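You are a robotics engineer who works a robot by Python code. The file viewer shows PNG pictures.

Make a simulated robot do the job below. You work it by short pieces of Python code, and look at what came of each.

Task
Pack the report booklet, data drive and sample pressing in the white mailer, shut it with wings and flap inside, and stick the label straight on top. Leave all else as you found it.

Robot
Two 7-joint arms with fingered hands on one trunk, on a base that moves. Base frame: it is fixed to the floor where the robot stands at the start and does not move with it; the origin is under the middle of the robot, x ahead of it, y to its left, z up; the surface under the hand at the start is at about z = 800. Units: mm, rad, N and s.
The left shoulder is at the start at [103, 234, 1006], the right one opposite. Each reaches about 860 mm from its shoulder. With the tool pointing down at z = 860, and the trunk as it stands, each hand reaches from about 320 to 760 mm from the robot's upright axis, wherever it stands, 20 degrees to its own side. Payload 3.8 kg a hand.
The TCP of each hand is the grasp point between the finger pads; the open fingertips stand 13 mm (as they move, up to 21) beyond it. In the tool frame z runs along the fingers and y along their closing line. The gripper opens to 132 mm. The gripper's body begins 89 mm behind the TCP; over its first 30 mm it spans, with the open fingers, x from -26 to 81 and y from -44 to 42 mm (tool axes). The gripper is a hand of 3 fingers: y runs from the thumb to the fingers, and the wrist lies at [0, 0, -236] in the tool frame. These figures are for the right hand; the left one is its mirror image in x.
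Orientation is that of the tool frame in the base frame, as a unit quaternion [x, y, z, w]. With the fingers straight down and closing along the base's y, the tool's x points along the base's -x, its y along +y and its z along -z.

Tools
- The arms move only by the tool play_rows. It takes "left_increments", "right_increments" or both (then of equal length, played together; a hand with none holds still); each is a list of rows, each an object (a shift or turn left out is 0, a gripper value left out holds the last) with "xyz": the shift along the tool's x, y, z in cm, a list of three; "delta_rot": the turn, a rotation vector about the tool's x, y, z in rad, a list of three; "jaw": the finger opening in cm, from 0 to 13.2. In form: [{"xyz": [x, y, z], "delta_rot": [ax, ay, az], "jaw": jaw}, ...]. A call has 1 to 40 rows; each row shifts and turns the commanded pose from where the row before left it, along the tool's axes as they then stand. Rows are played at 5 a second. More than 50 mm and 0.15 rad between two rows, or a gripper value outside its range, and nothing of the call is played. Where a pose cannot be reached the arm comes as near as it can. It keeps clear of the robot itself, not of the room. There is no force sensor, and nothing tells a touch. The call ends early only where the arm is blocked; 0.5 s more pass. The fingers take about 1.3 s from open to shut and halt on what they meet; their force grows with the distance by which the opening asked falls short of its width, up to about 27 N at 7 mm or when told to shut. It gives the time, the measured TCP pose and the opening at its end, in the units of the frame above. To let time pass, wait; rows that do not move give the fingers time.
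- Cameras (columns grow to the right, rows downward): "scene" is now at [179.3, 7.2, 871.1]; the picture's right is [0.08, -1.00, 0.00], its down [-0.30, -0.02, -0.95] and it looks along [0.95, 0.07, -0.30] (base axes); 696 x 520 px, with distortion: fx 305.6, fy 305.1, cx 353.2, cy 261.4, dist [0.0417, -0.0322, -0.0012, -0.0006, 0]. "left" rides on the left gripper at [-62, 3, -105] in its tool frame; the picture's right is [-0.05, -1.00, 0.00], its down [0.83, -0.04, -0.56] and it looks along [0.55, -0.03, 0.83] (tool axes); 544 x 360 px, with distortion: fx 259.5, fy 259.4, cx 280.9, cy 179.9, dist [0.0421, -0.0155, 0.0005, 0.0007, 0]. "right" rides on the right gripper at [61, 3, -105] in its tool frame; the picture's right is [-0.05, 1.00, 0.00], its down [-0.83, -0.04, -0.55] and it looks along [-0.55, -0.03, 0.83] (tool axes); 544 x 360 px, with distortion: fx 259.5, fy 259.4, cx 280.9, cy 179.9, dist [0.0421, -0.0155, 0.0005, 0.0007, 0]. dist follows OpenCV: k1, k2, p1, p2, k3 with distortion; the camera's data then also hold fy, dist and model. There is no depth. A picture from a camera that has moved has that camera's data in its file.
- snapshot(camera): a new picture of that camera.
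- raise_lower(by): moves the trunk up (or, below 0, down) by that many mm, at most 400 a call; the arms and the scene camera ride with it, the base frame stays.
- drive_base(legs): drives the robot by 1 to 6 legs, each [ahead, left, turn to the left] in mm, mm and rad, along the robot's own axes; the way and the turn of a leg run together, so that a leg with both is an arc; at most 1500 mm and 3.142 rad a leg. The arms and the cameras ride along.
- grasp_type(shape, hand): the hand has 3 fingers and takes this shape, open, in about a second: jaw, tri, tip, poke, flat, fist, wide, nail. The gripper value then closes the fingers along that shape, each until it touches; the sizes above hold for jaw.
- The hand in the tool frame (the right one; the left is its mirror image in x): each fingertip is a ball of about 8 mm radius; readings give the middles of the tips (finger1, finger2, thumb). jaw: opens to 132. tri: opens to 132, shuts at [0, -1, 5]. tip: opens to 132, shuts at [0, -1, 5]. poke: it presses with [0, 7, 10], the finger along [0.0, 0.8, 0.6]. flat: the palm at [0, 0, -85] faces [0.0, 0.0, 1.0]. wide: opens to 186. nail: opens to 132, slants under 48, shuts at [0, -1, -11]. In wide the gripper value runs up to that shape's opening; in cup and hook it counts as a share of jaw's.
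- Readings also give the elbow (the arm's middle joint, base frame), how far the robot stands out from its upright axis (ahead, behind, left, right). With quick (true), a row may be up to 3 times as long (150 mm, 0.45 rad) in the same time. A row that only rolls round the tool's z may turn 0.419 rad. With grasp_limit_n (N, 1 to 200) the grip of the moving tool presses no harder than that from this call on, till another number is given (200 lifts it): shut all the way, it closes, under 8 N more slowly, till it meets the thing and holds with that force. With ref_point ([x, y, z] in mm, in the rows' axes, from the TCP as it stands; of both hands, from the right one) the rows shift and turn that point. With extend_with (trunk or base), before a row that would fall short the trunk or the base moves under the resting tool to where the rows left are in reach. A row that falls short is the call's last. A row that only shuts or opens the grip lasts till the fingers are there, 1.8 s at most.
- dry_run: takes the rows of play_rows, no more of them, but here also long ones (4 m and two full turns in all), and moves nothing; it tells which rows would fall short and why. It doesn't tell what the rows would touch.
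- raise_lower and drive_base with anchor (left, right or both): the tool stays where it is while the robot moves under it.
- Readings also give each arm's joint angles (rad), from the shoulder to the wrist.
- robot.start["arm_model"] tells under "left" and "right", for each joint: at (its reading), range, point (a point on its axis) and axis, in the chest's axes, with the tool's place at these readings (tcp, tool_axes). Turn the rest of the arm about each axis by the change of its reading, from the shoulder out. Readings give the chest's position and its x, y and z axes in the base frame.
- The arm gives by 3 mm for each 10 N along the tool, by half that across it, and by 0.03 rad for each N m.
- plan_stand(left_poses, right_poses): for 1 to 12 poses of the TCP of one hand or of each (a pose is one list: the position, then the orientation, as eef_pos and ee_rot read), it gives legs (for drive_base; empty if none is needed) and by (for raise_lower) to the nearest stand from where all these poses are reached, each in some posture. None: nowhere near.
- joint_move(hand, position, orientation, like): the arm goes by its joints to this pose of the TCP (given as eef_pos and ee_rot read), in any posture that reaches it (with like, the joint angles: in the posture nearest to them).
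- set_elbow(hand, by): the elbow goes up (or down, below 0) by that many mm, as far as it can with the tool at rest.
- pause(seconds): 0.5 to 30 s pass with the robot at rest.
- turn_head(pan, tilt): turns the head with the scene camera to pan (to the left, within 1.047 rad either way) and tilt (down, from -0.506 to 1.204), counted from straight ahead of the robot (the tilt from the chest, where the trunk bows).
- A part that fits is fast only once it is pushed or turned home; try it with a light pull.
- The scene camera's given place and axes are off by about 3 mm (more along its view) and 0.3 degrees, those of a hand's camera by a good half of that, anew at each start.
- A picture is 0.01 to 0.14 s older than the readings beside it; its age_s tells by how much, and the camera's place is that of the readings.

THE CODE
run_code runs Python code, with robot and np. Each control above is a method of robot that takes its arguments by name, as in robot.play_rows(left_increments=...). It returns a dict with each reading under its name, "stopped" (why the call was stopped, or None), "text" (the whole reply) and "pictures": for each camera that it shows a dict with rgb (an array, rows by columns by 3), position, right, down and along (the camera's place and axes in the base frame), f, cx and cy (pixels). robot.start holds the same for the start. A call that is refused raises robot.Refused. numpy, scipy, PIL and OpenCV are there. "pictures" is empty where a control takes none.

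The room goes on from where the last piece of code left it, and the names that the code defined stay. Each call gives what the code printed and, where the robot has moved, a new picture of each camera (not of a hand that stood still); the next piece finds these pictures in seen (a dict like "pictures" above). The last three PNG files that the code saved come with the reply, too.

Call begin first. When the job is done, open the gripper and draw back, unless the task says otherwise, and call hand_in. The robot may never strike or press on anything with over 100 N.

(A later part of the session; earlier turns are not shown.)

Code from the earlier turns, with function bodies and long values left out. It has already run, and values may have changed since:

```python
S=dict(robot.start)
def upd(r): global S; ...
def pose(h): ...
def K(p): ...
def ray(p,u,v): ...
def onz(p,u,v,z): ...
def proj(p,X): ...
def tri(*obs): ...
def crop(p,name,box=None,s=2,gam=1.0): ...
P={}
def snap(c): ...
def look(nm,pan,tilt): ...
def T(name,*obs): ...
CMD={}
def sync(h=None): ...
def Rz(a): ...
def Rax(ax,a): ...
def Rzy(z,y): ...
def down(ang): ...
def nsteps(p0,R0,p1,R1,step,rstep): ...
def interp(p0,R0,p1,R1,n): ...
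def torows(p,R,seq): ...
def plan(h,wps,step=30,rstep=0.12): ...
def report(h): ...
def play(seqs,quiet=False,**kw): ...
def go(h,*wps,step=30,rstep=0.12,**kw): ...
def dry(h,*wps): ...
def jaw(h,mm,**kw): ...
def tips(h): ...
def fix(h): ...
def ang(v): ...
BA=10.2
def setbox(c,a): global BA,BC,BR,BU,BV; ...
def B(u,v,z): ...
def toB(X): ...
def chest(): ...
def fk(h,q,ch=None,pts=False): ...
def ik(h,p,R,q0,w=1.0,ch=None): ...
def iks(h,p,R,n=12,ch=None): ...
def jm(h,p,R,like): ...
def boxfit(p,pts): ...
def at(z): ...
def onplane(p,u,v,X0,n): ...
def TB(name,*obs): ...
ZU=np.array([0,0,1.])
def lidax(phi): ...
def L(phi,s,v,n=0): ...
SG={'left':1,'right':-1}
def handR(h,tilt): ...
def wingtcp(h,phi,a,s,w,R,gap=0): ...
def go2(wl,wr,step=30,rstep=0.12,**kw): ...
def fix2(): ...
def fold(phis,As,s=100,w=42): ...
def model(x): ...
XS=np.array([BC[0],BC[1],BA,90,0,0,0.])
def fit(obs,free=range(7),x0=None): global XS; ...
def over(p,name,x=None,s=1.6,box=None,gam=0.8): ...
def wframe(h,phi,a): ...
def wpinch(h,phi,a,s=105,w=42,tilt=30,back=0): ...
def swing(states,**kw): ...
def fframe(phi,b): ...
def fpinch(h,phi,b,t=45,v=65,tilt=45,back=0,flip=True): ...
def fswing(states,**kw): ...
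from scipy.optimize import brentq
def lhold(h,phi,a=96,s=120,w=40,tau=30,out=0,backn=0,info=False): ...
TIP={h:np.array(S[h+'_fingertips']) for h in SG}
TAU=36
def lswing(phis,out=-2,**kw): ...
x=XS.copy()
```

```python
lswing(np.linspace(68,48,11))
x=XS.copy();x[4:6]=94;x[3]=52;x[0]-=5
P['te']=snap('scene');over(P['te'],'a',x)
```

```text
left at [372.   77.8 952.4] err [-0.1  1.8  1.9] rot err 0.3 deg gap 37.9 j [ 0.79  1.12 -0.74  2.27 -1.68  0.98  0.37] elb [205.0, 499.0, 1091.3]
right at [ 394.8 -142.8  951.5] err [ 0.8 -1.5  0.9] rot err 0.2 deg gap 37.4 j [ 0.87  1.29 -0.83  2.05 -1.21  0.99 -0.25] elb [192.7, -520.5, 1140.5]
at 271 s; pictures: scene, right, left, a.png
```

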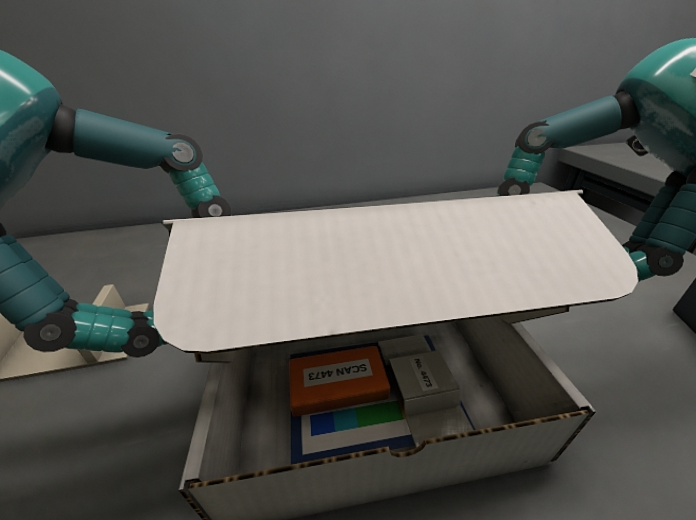

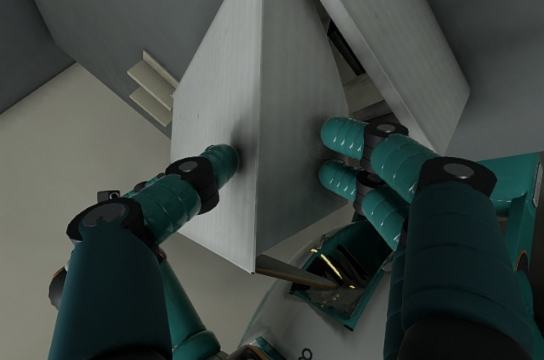

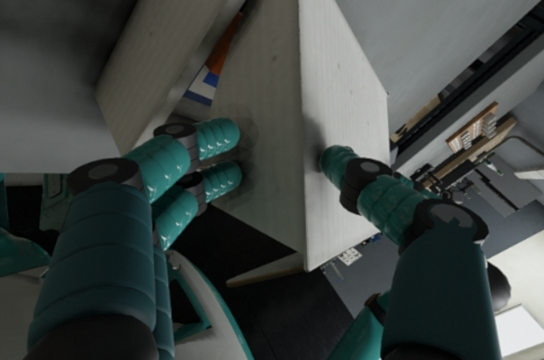

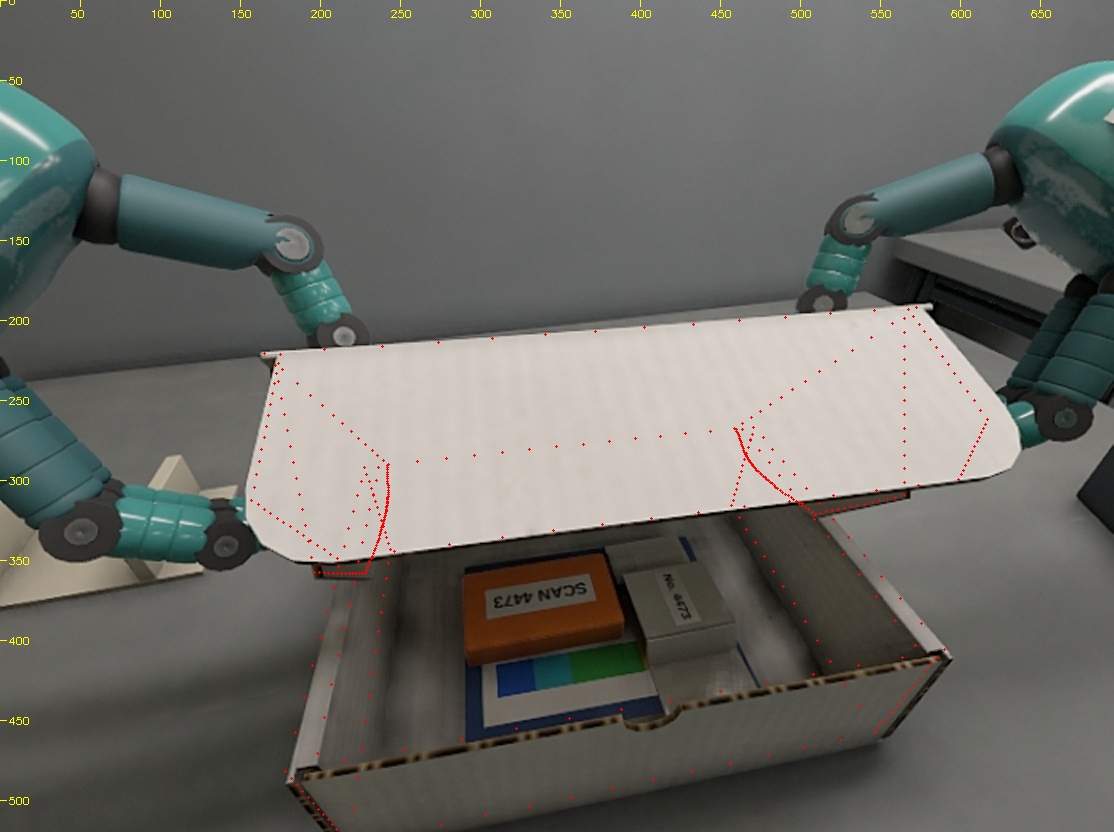

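```python
lswing(np.linspace(46,30,9))
x[3]=33;x[4:6]=92
P['tf']=look('tf',-0.07,0.75);over(P['tf'],'a',x)
P['l15']=snap('left');P['r23']=snap('right');over(P['l15'],'b',x,s=2);over(P['r23'],'c',x,s=2)
```

```text
left at [353.6  73.9 922.1] err [ 0.9 -0.2  1.5] rot err 0.3 deg gap 38.2 j [ 0.6   1.11 -0.77  2.47 -2.24  0.91  0.47] elb [166.7, 507.2, 1055.7]
right at [ 375.7 -145.4  922.7] err [ 1.2 -2.2  2. ] rot err 0.3 deg gap 38.4 j [ 0.68  1.41 -0.85  2.26 -1.52  0.62 -0.29] elb [146.0, -539.2, 1143.8]
at 275 s; pictures: scene, right, left, a.png, b.png, c.png
```

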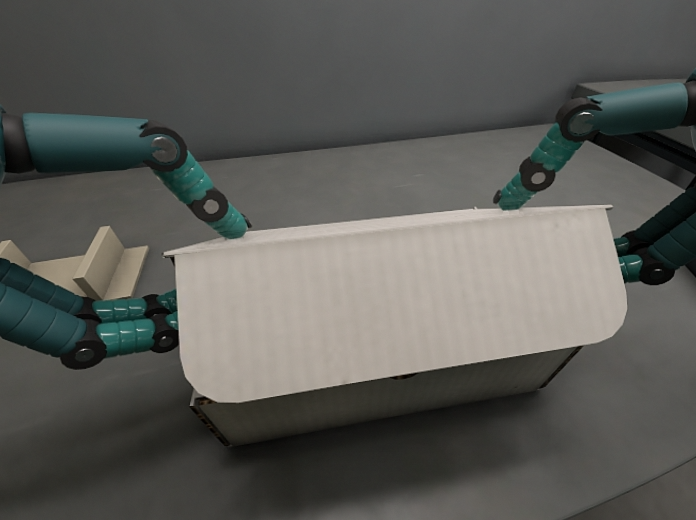

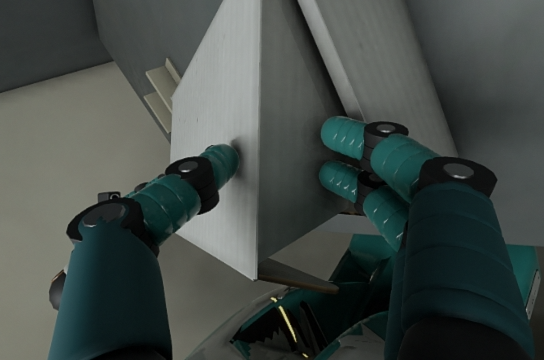

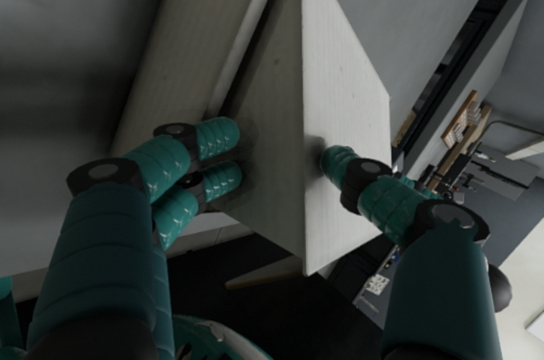

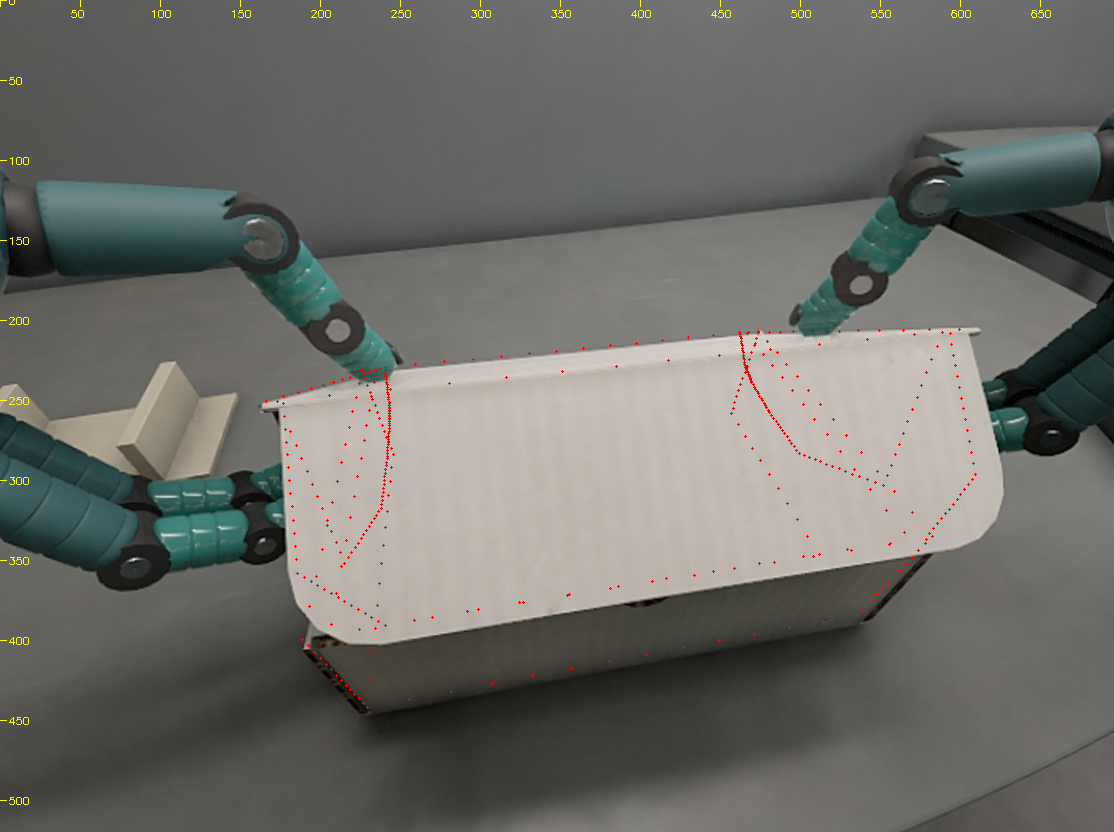

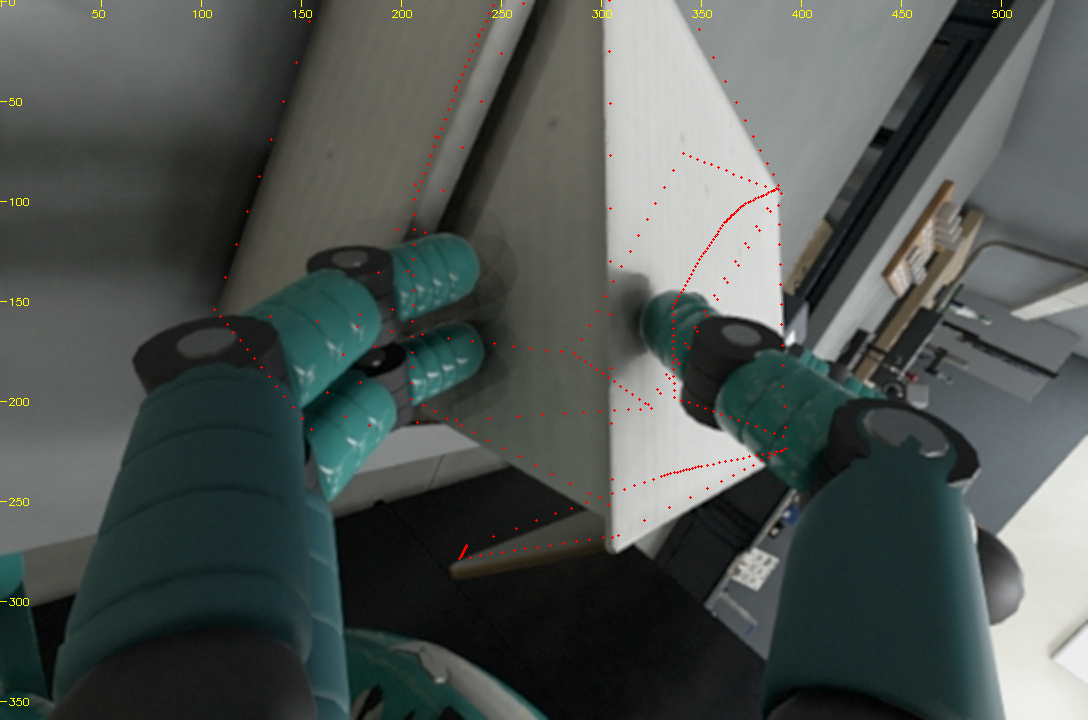

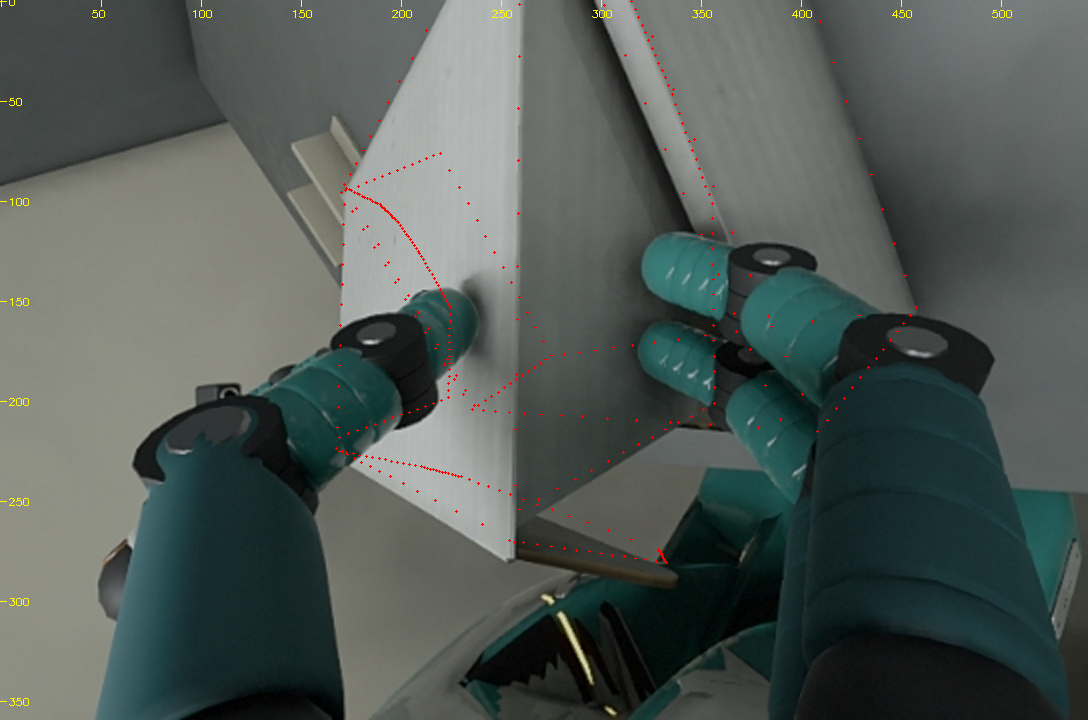

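```python
def thumbonly(h,phi,rot=22):
    p,R=lhold(h,phi,tau=TAU,out=-2);d,m=lidax(phi);Tt=p+R@TIP[h][2]
    y=R[:,1]
    cands=[Rax(d,k*rot)@R for k in(1,-1)]
    Q=max(cands,key=lambda Q:SG[h]*(Q[:,1]@BV))
    return Tt-Q@TIP[h][2],Q
play({h:[thumbonly(h,30,r) for r in np.linspace(3,22,7)] for h in SG})
P['tg']=snap('scene');crop(P['tg'],'b',s=1.3)
play({h:[thumbonly(h,f) for f in np.linspace(32,42,6)] for h in SG})
upd(robot.pause(seconds=1))
P['th']=snap('scene');over(P['th'],'a',x)
```

```text
left at [356.6  82.1 929.7] err [0.3 0.9 1.7] rot err 0.3 deg gap 39.8 j [ 0.94  1.06 -0.9   2.41 -2.    1.24  0.34] elb [238.8, 477.1, 1095.3]
right at [ 381.  -151.5  928.9] err [ 1.7 -2.   0.9] rot err 0.5 deg gap 39.7 j [ 0.94  1.32 -0.92  2.25 -1.63  1.02 -0.25] elb [196.1, -518.9, 1152.6]
left at [369.2  82.4 949.3] err [-0.4 -0.1  1.7] rot err 0.3 deg gap 39.8 j [ 1.02  1.04 -0.84  2.22 -1.65  1.27  0.21] elb [254.5, 467.4, 1113.4]
right at [ 394.2 -150.1  949. ] err [ 1.5 -1.9  1.5] rot err 0.1 deg gap 39.0 j [ 1.06  1.22 -0.92  2.06 -1.38  1.23 -0.3 ] elb [232.2, -498.8, 1156.7]
at 280 s; pictures: scene, right, left, b.png, a.png
```

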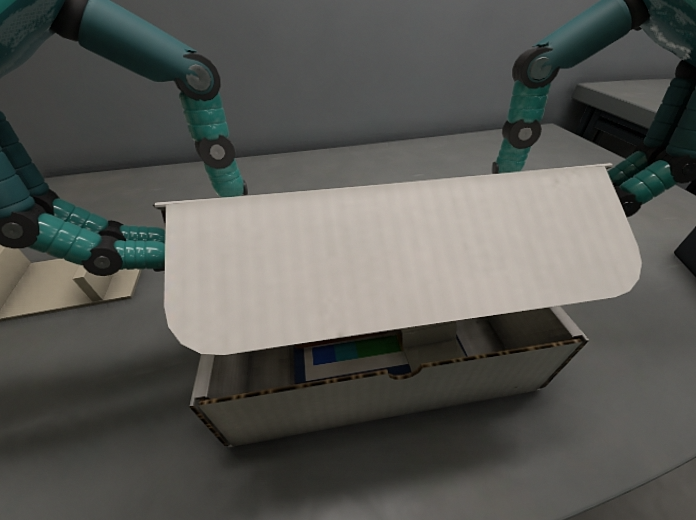

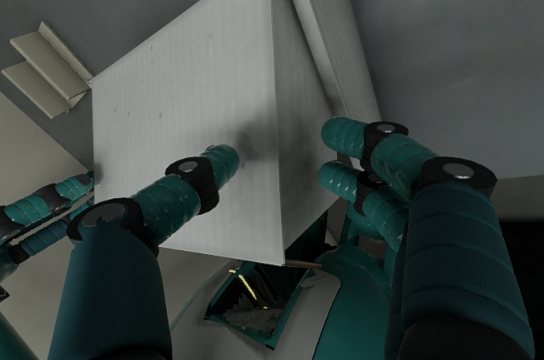

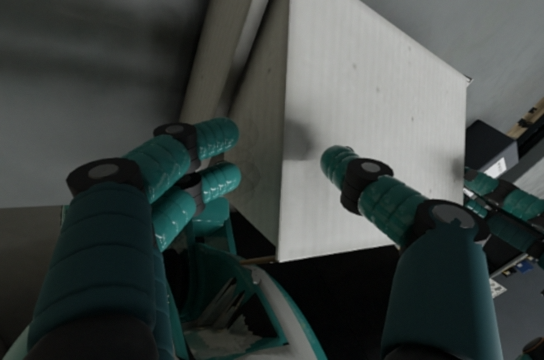

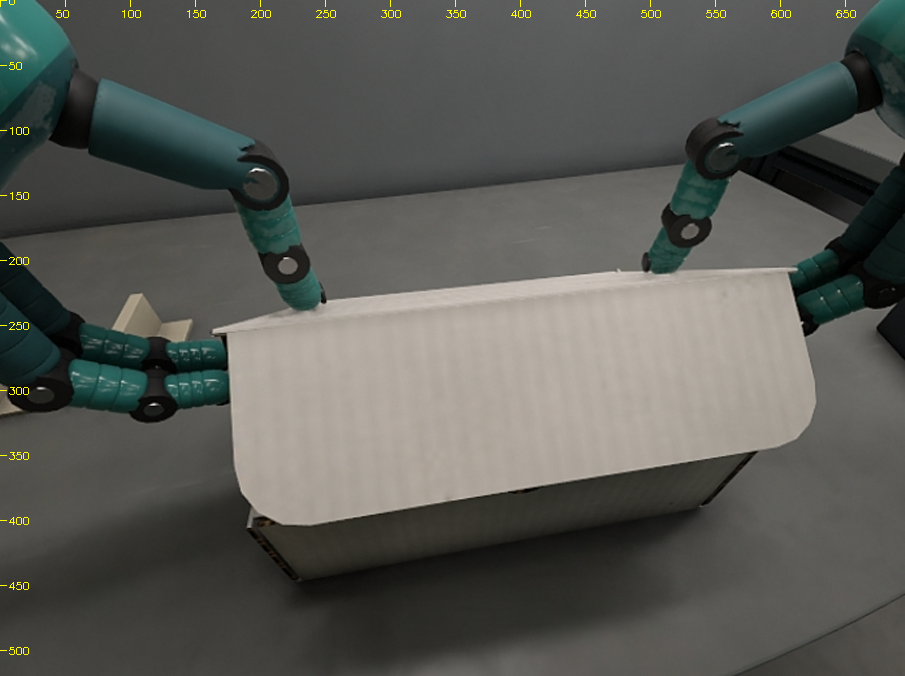

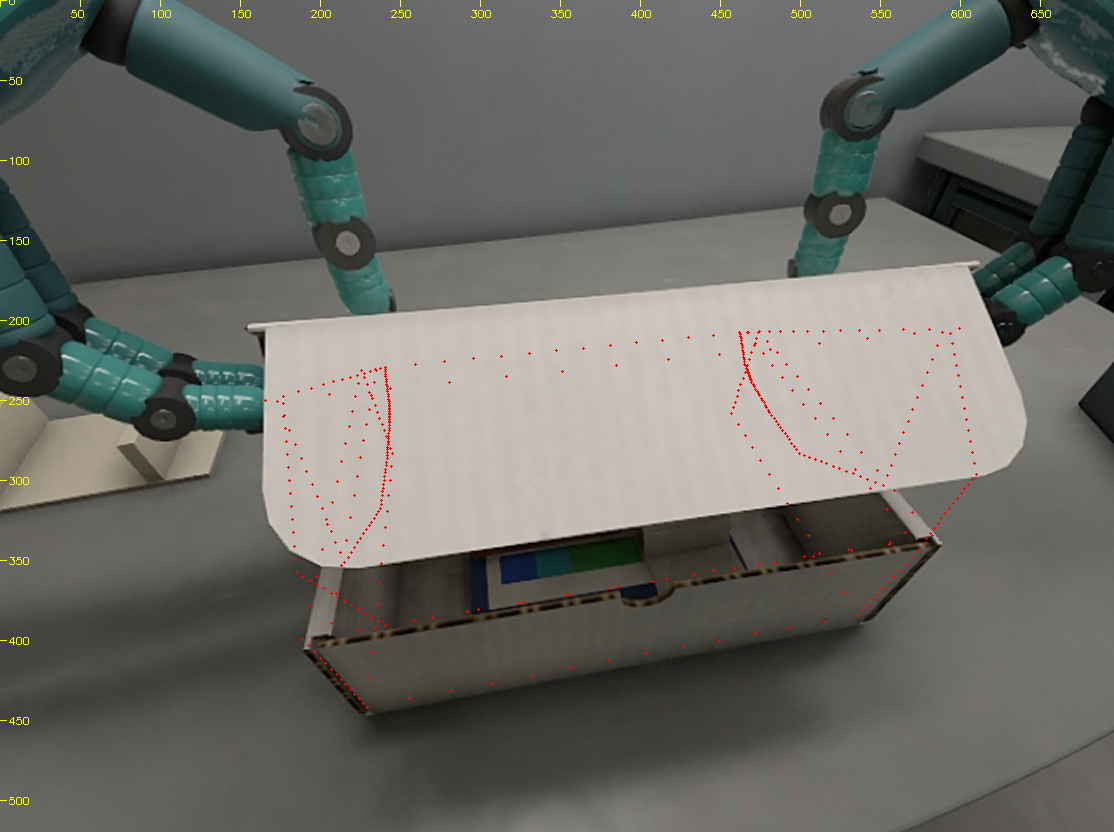

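```python
P['l16']=seen['left'];P['r24']=seen['right']
fit({'th':{'FLout':(189.5,405),'FRout':(588,340),'FLb':(230,447),'FRb':(538,390),'lidL':(154,205.5),'lidR':(611,165),'fL2':(216,354),'fR2':(612,296)},
 'l16':{'lidL':(278,261)},'r24':{'lidR':(285,265)}},free=[0,1,2,3,6],x0=[*x[:3],41,88,88,75])
def tolid(X,phi):
    d,m=lidax(phi);return (np.atleast_2d(X)-L(phi,0,0))@np.stack([d,BV,m],1)
for h in SG: print(tolid(tips(h),XS[3]))
over(P['th'],'a');over(P['l16'],'b',s=2)
```

```text
cx,cy,yaw,phi,wL,wR,flap [379.  -34.4   5.3  41.5  88.   88.   70.1] max res px 4.3
[[ 95.3 141.2   9.5]
 [114.9 132.7  19.1]
 [106.1  91.4 -19.1]]
[[  93.4 -141.     6.7]
 [ 112.8 -133.6   18. ]
 [ 102.4  -91.3  -19.5]]
at 280 s; pictures: a.png, b.png
```

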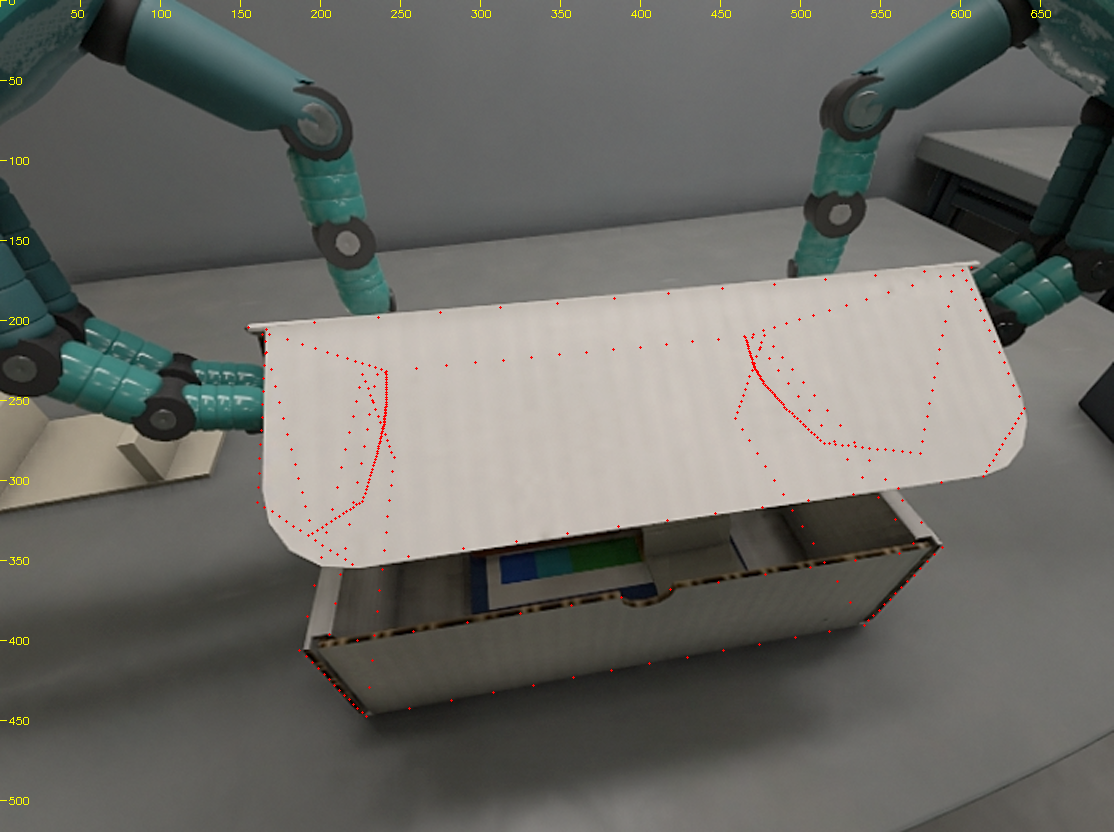

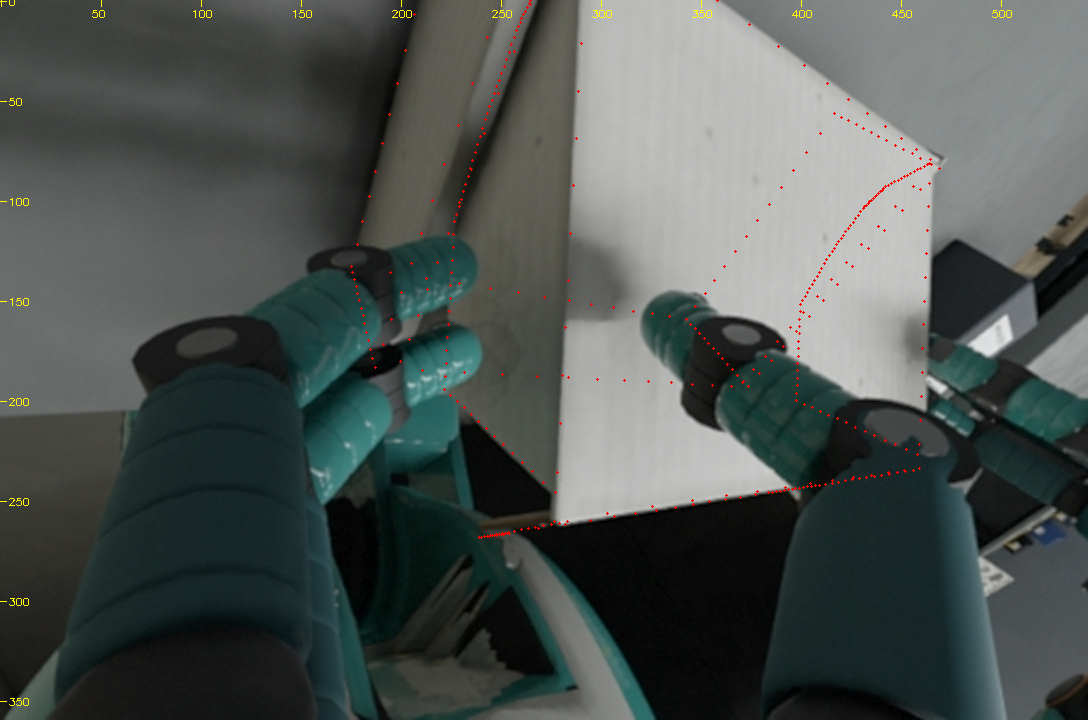

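```python
go2(*[[(CMD[h][0]+SG[h]*BV*70+ZU*70,None)] for h in SG],step=30)
upd(robot.drive_base(legs=[[-55,0,0]]));sync();print(S['robot x, y, heading'])
def fhold(phi,b=108,t=36,v=0,tau=25,pull=0,up=0,info=False):
    h='right';d,m=lidax(phi);g,f=fframe(phi,b);k=np.radians(tau)
    F=L(phi,155.5,v)+t*g-9.5*f
    def mk(a):
        y=m*np.cos(a)+d*np.sin(a);z0=-d*np.cos(a)+m*np.sin(a)
        R=Rzy(z0*np.cos(k)+BV*np.sin(k),y);bb=TIP[h]@R.T
        i=int(np.argmax(bb[:2]@f));return F-bb[i],R,bb
    a=brentq(lambda a:(mk(a)[0]+mk(a)[2][2]-L(phi,0,0))@m+10,0.3,1.3)
    p,R,bb=mk(a)
    if info: print('ang',np.degrees(a),tolid(p+bb,phi),(p+bb)[:,2])
    return p+d*pull-m*up,R
fhold(40,info=True);fhold(19,info=True)
Rs=down(90+BA)
dry('left',(B(130,150,1030),Rs),(B(115,10,950),Rs),(B(104,10,850),Rs))
dry('right',fhold(41,pull=60,up=30),fhold(41,pull=35,up=3),*[fhold(f) for f in (40,30,19)],fhold(19,pull=20),fhold(0,pull=20))
q=S['right_joint angles']
for f in(40,19):
    q,er=ik('right',*fhold(f),q,0.5);print(f,np.round(q,2),round(er,1),[x.round() for x in fk('right',q,None,True)[2][3:6]])
P['ti']=look('ti',-0.07,0.6);over(P['ti'],'a')
```

```text
left at [ 362.5  151.4 1018.5] err [-0.6 -0.8  0.9] rot err 0.3 deg gap 39.8 j [ 1.    1.3  -0.64  2.25 -1.35  1.31  0.06] elb [206.8, 513.3, 1169.3]
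right at [ 399.8 -220.1 1018.8] err [ 0.6 -2.2  1.3] rot err 0.3 deg gap 39.0 j [ 1.07  1.42 -0.79  2.   -1.14  1.36 -0.48] elb [191.7, -525.5, 1201.7]
[-38.6, -0.6, -0.003]
ang 37.915241975884214 [[153.4   0.   37.2]
 [161.5  20.7  31.3]
 [123.5   9.2 -10. ]] [944.1 953.8 961. ]
ang 37.91524197588415 [[153.4  -0.   37.2]
 [161.5  20.7  31.3]
 [123.5   9.2 -10. ]] [888.8 897.  923.7]
DRY left every row is in reach
left fingertips at the last pose, as now bent (base frame): [[491.0, 14.0, 850.0], [467.0, 11.0, 851.0], [485.0, -44.0, 852.0]]
DRY right every row is in reach
right fingertips at the last pose, as now bent (base frame): [[284.0, -45.0, 842.0], [274.0, -24.0, 849.0], [312.0, -31.0, 890.0]]
40 [ 1.1  0.8 -0.9  2.2 -1.9  1.4  1.3] 0.0 [array([ 238., -415., 1094.]), array([ 279., -327., 1114.]), array([ 306., -133., 1169.])]
19 [ 0.8  0.8 -1.   2.4 -2.5  1.3  1.4] 0.0 [array([ 187., -434., 1031.]), array([ 213., -338., 1042.]), array([ 211., -142., 1091.])]
at 284 s; pictures: scene, right, left, a.png
```

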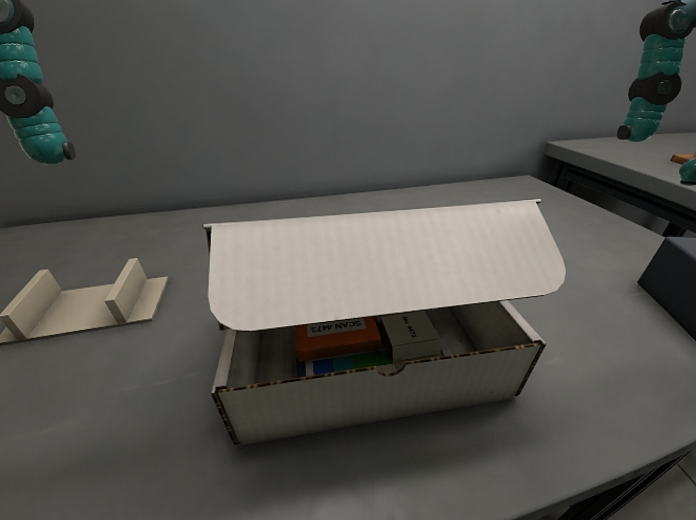

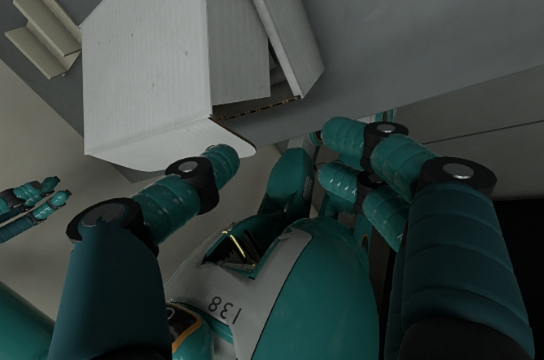

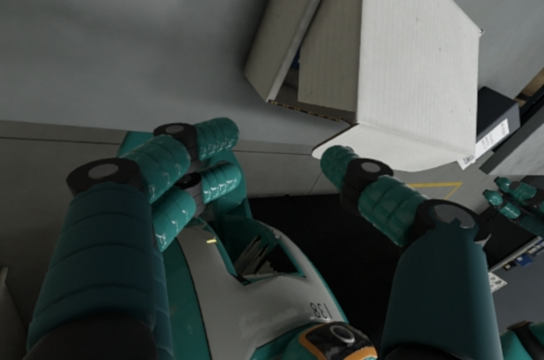

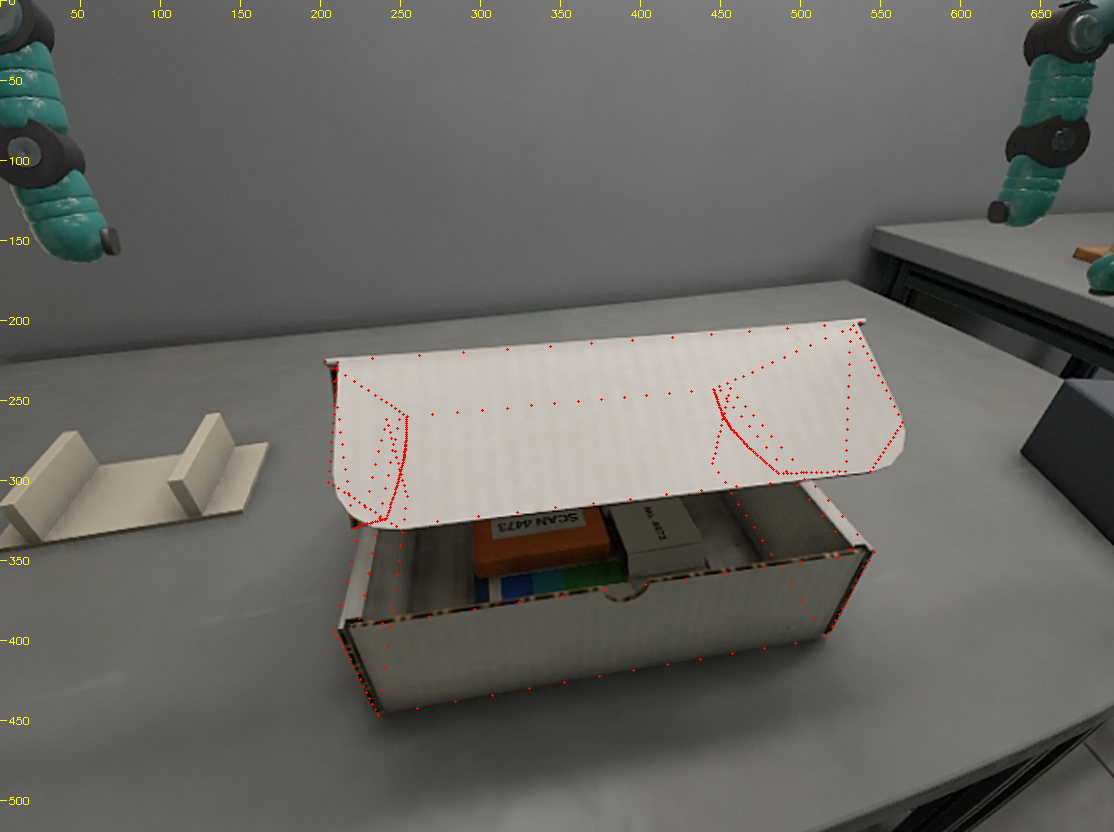

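```python
Rs=down(90+BA-5.9)
upd(robot.play_rows(left_increments=[{'jaw':10.0}]))
go2([(B(130,150,1030),Rs),(B(112,0,950),Rs)],[(B(-70,-120,1030),fhold(41.5)[1]),fhold(41.5,pull=55,up=12)])
fix2()
go('left',(B(108,0,850),Rs),step=15)
go('left',(B(99,0,850),Rs),step=4)
print(toB(tips('left')),tolid(tips('right'),41.5))
P['r25']=snap('right');over(P['r25'],'a',s=2)
```

```text
left at [491.9 -26.  956.4] err [ 1.3 -2.   6.4] rot err 0.7 deg gap 98.4 j [ 1.59  0.32 -1.13  1.03 -1.72  1.63 -0.57] elb [306.7, 212.5, 1176.7]
right at [ 309.8  -31.7 1012.8] err [-0.5  1.   5.2] rot err 0.5 deg gap 39.0 j [ 1.38  1.01 -1.02  2.29 -1.65  1.23  1.44] elb [249.2, -428.3, 1188.5]
left at [490.3 -22.  950.1] err [-0.3  2.   0.1] rot err 0.4 deg gap 98.4 j [ 1.58  0.32 -1.14  1.03 -1.72  1.64 -0.57] elb [307.3, 212.8, 1171.0]
right at [ 310.5  -33.  1008.2] err [ 0.2 -0.3  0.6] rot err 0.1 deg gap 39.0 j [ 1.36  1.01 -1.03  2.28 -1.66  1.22  1.43] elb [242.5, -433.9, 1188.9]
left at [483.  -22.9 850.8] err [-3.6  1.4  0.8] rot err 0.3 deg gap 98.4 j [ 1.45  0.26 -1.23  0.99 -1.8   1.48 -0.58] elb [297.2, 206.9, 1121.4]
left at [476.7 -23.6 849.3] err [-0.9  1.6 -0.7] rot err 0.4 deg gap 98.4 j [ 1.44  0.28 -1.23  1.04 -1.8   1.49 -0.55] elb [300.2, 214.3, 1120.6]
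[[115.4  58.3 844.6]
 [ 92.3  60.  844.8]
 [ 92.2 -57.2 844.9]] [[208.9  -0.5  24.4]
 [217.   20.7  18.1]
 [178.5   9.  -22.9]]
at 294 s; pictures: scene, right, left, a.png
```

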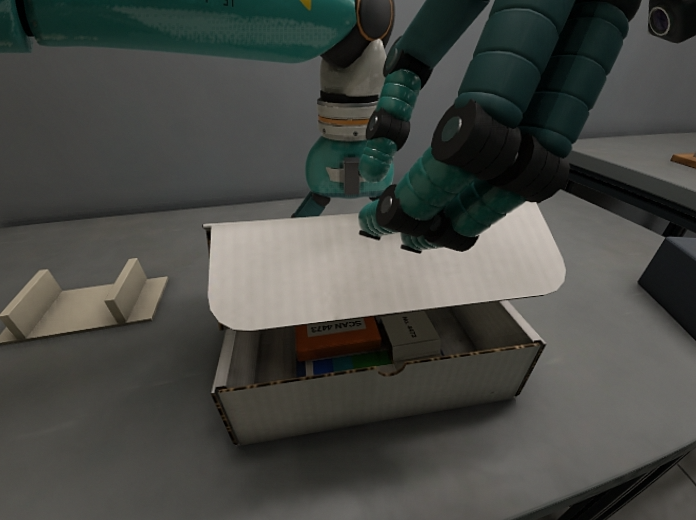

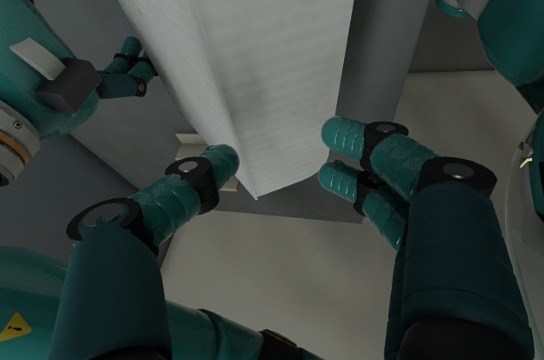

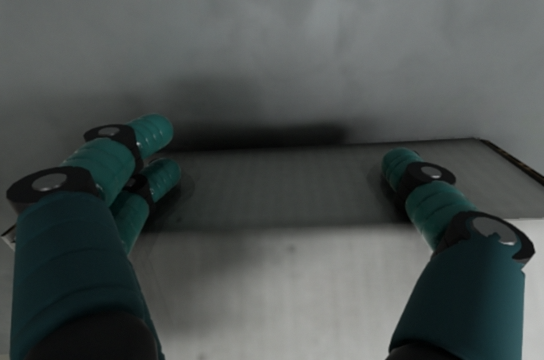

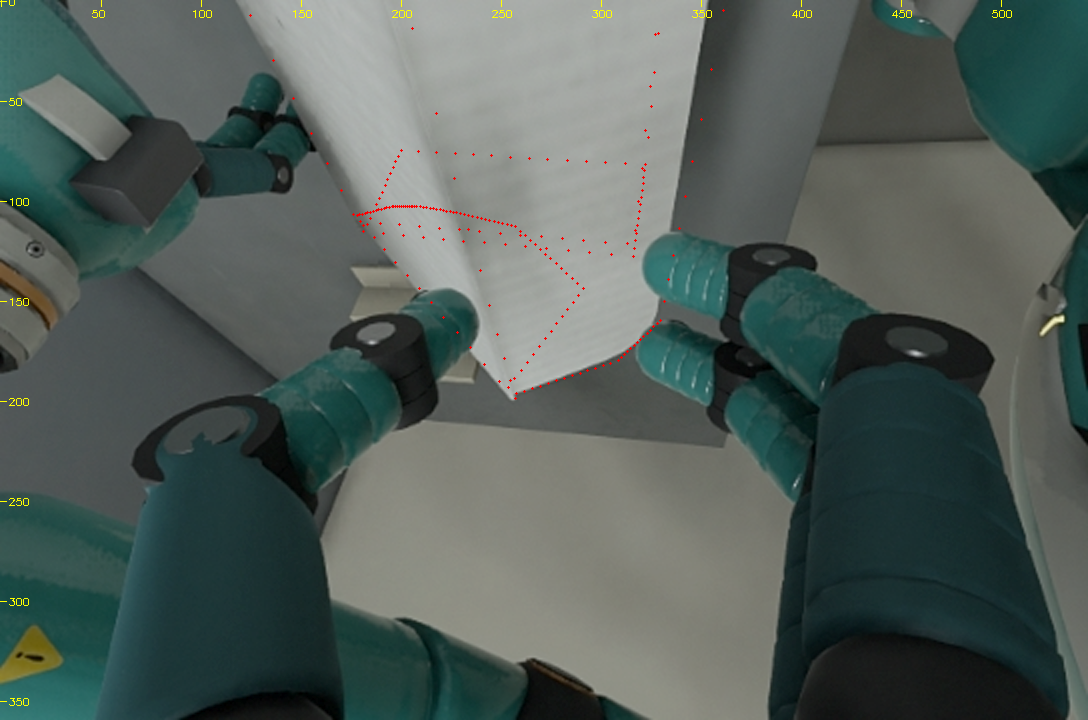

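```python
go('right',fhold(41.5,pull=30,up=3),step=8)
go('right',fhold(41.5,pull=8,up=2),step=4)
go('right',fhold(39,pull=0,up=0),step=3)
x=XS.copy();x[3]=39;x[6]=108
P['r26']=snap('right');over(P['r26'],'a',x,s=2)
P['tj']=snap('scene');over(P['tj'],'b',x,s=2.4,box=(170,150,600,470))
print(tolid(tips('right'),39))
```

```text
right at [321.9 -33.  985.1] err [-1.1 -1.5  0.8] rot err 0.2 deg gap 39.0 j [ 1.32  0.99 -1.06  2.24 -1.71  1.2   1.39] elb [245.5, -427.0, 1172.5]
right at [337.3 -32.8 970.8] err [-1.5 -2.8  1.9] rot err 0.1 deg gap 39.3 j [ 1.3   0.97 -1.08  2.18 -1.72  1.18  1.34] elb [246.3, -425.4, 1162.3]
right at [337.6 -32.7 958.8] err [-2.1 -2.8  1.7] rot err 0.3 deg gap 38.1 j [ 1.29  0.98 -1.11  2.21 -1.81  1.14  1.36] elb [241.6, -430.6, 1156.8]
[[155.7  -3.3  37.6]
 [164.5  18.7  30.9]
 [125.8   6.7  -9.9]]
at 298 s; pictures: scene, right, a.png, b.png
```

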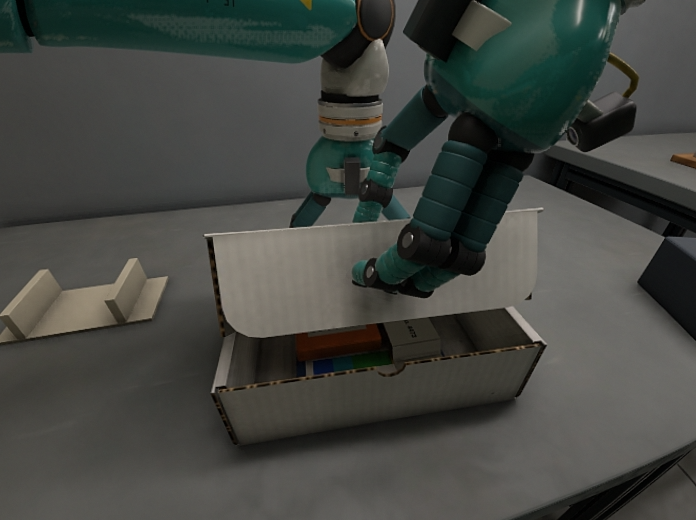

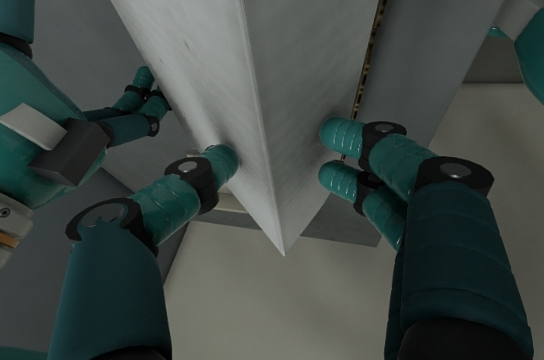

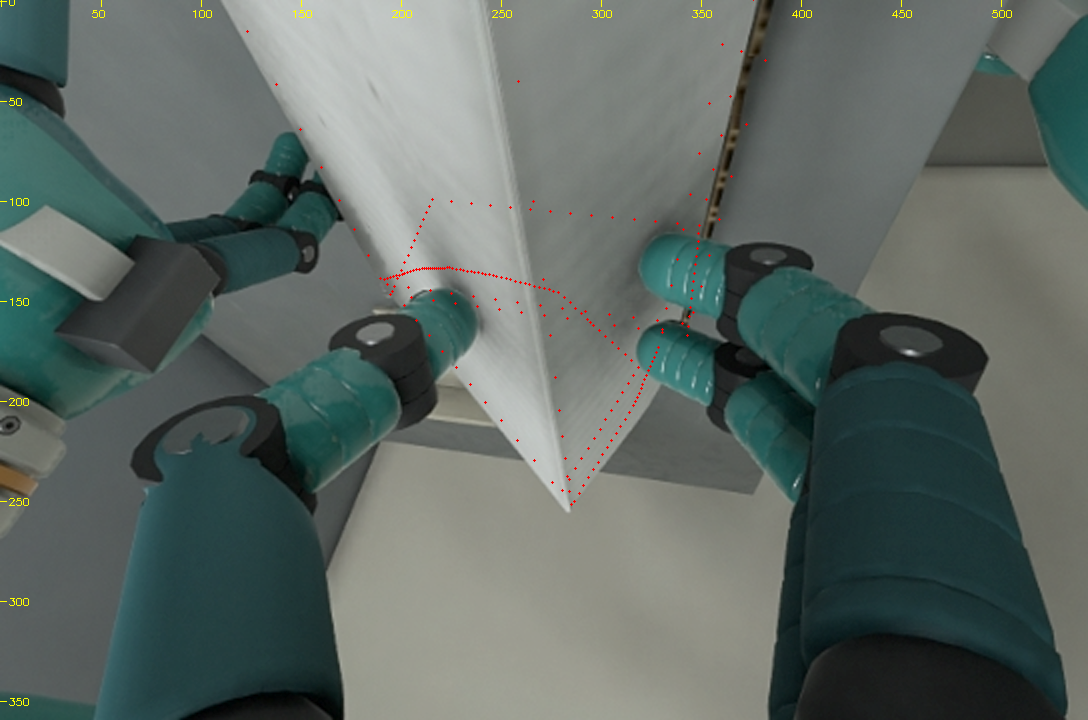

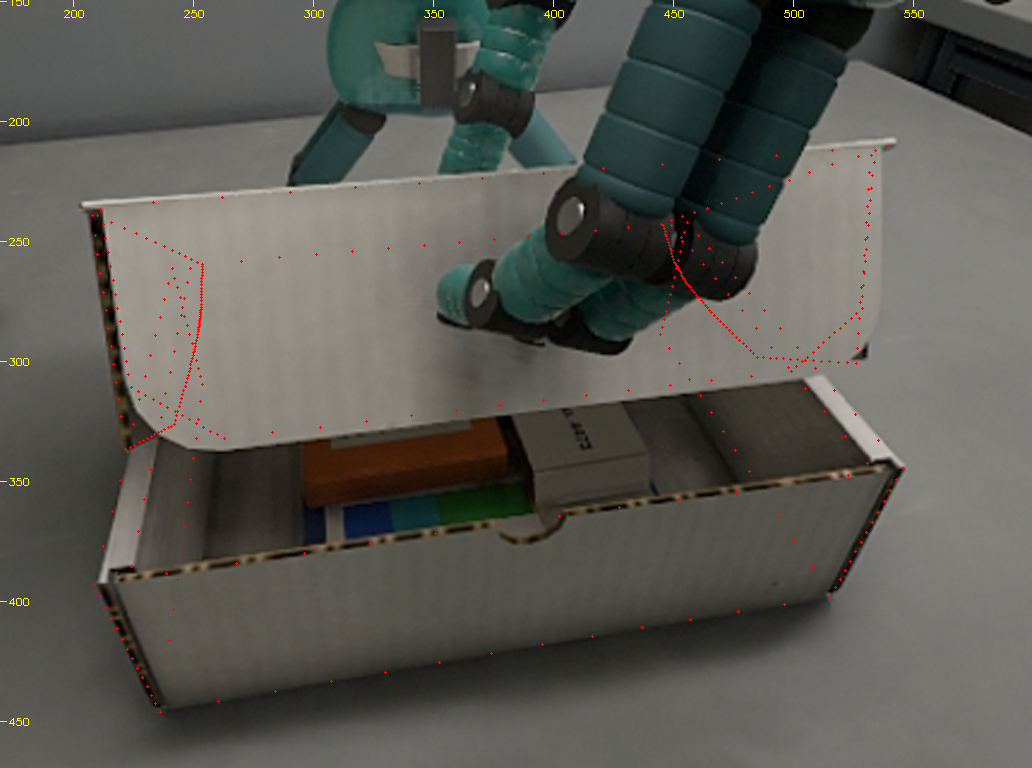

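```python
fit({'tj':{'lidL':(204,235.5),'lidR':(542,209),'fL2':(260,337),'fR2':(509,306.5)}},free=[3,6],x0=x)
play({'right':[fhold(39,pull=-2.5),fhold(38,pull=-5)]+[fhold(f,pull=-5) for f in (36,34,32,30,28.5)]})
x=XS.copy();x[3]=29;x[6]=108
P['r27']=snap('right');over(P['r27'],'a',x,s=2)
P['tk']=snap('scene');over(P['tk'],'b',x,s=2.4,box=(170,150,600,470))
print(tolid(tips('right'),29))
```

```text
cx,cy,yaw,phi,wL,wR,flap [379.  -34.4   5.3  39.3  88.   88.   98.9] max res px 3.3
right at [330.6 -32.9 934.1] err [-0.4 -2.2  2.3] rot err 0.2 deg gap 39.8 j [ 1.18  0.98 -1.16  2.35 -2.18  1.13  1.49] elb [231.3, -438.8, 1129.3]
[[150.2  -2.2  36.8]
 [157.8  19.2  30.5]
 [120.2   6.9 -11.9]]
at 300 s; pictures: scene, right, a.png, b.png
```

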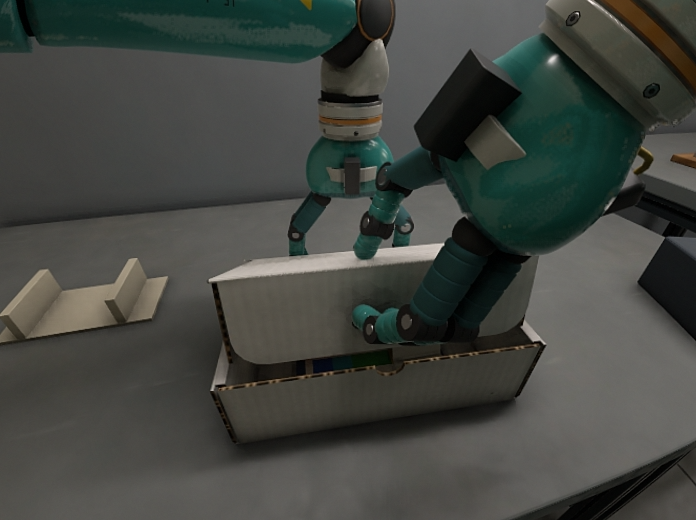

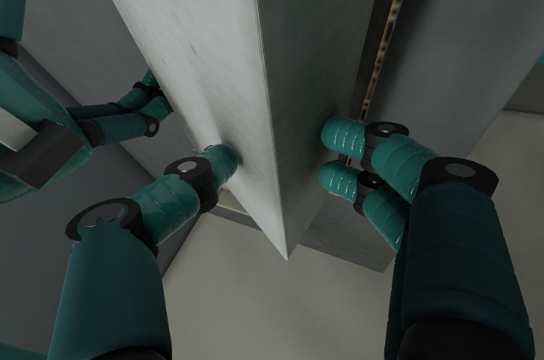

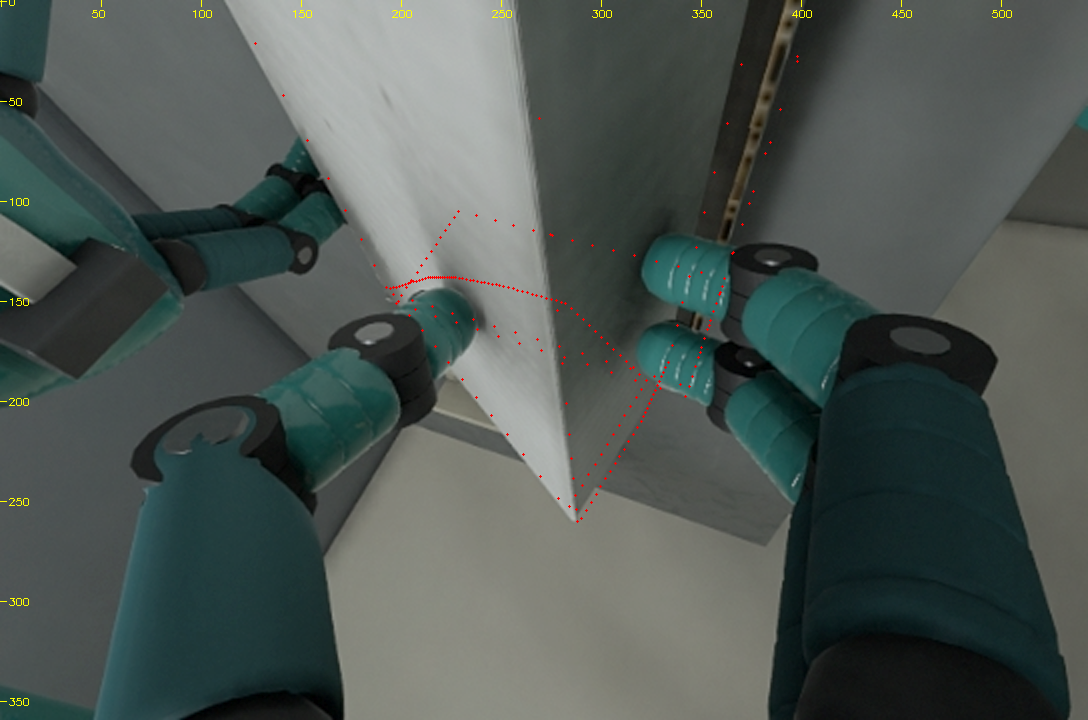

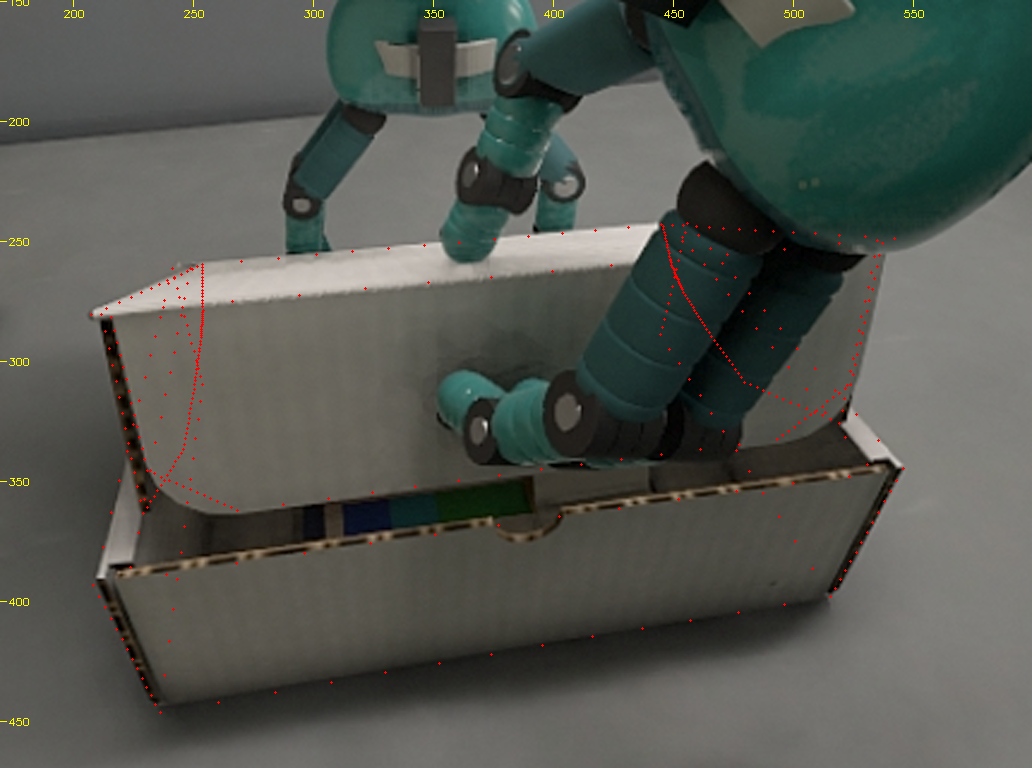

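```python
play({'right':[fhold(f,pull=-5) for f in np.linspace(27,19,6)]})
x[3]=19.5
P['r28']=snap('right');crop(P['r28'],'a',s=2,gam=0.7)
P['tl']=snap('scene');over(P['tl'],'b',x,s=2.4,box=(170,150,600,470))
print(tolid(tips('right'),19),toB(tips('right')))
```

```text
right at [321.7 -31.8 911.3] err [-1.5 -0.3  1.1] rot err 0.2 deg gap 38.4 j [ 1.05  0.95 -1.22  2.44 -2.54  1.17  1.56] elb [213.2, -441.3, 1091.7]
[[149.5  -1.   36.1]
 [158.3  21.1  30.2]
 [120.3   8.9 -11.7]] [[-74.1  -1.  888.5]
 [-80.6  21.1 897. ]
 [-31.    8.9 924.3]]
at 302 s; pictures: scene, right, a.png, b.png
```

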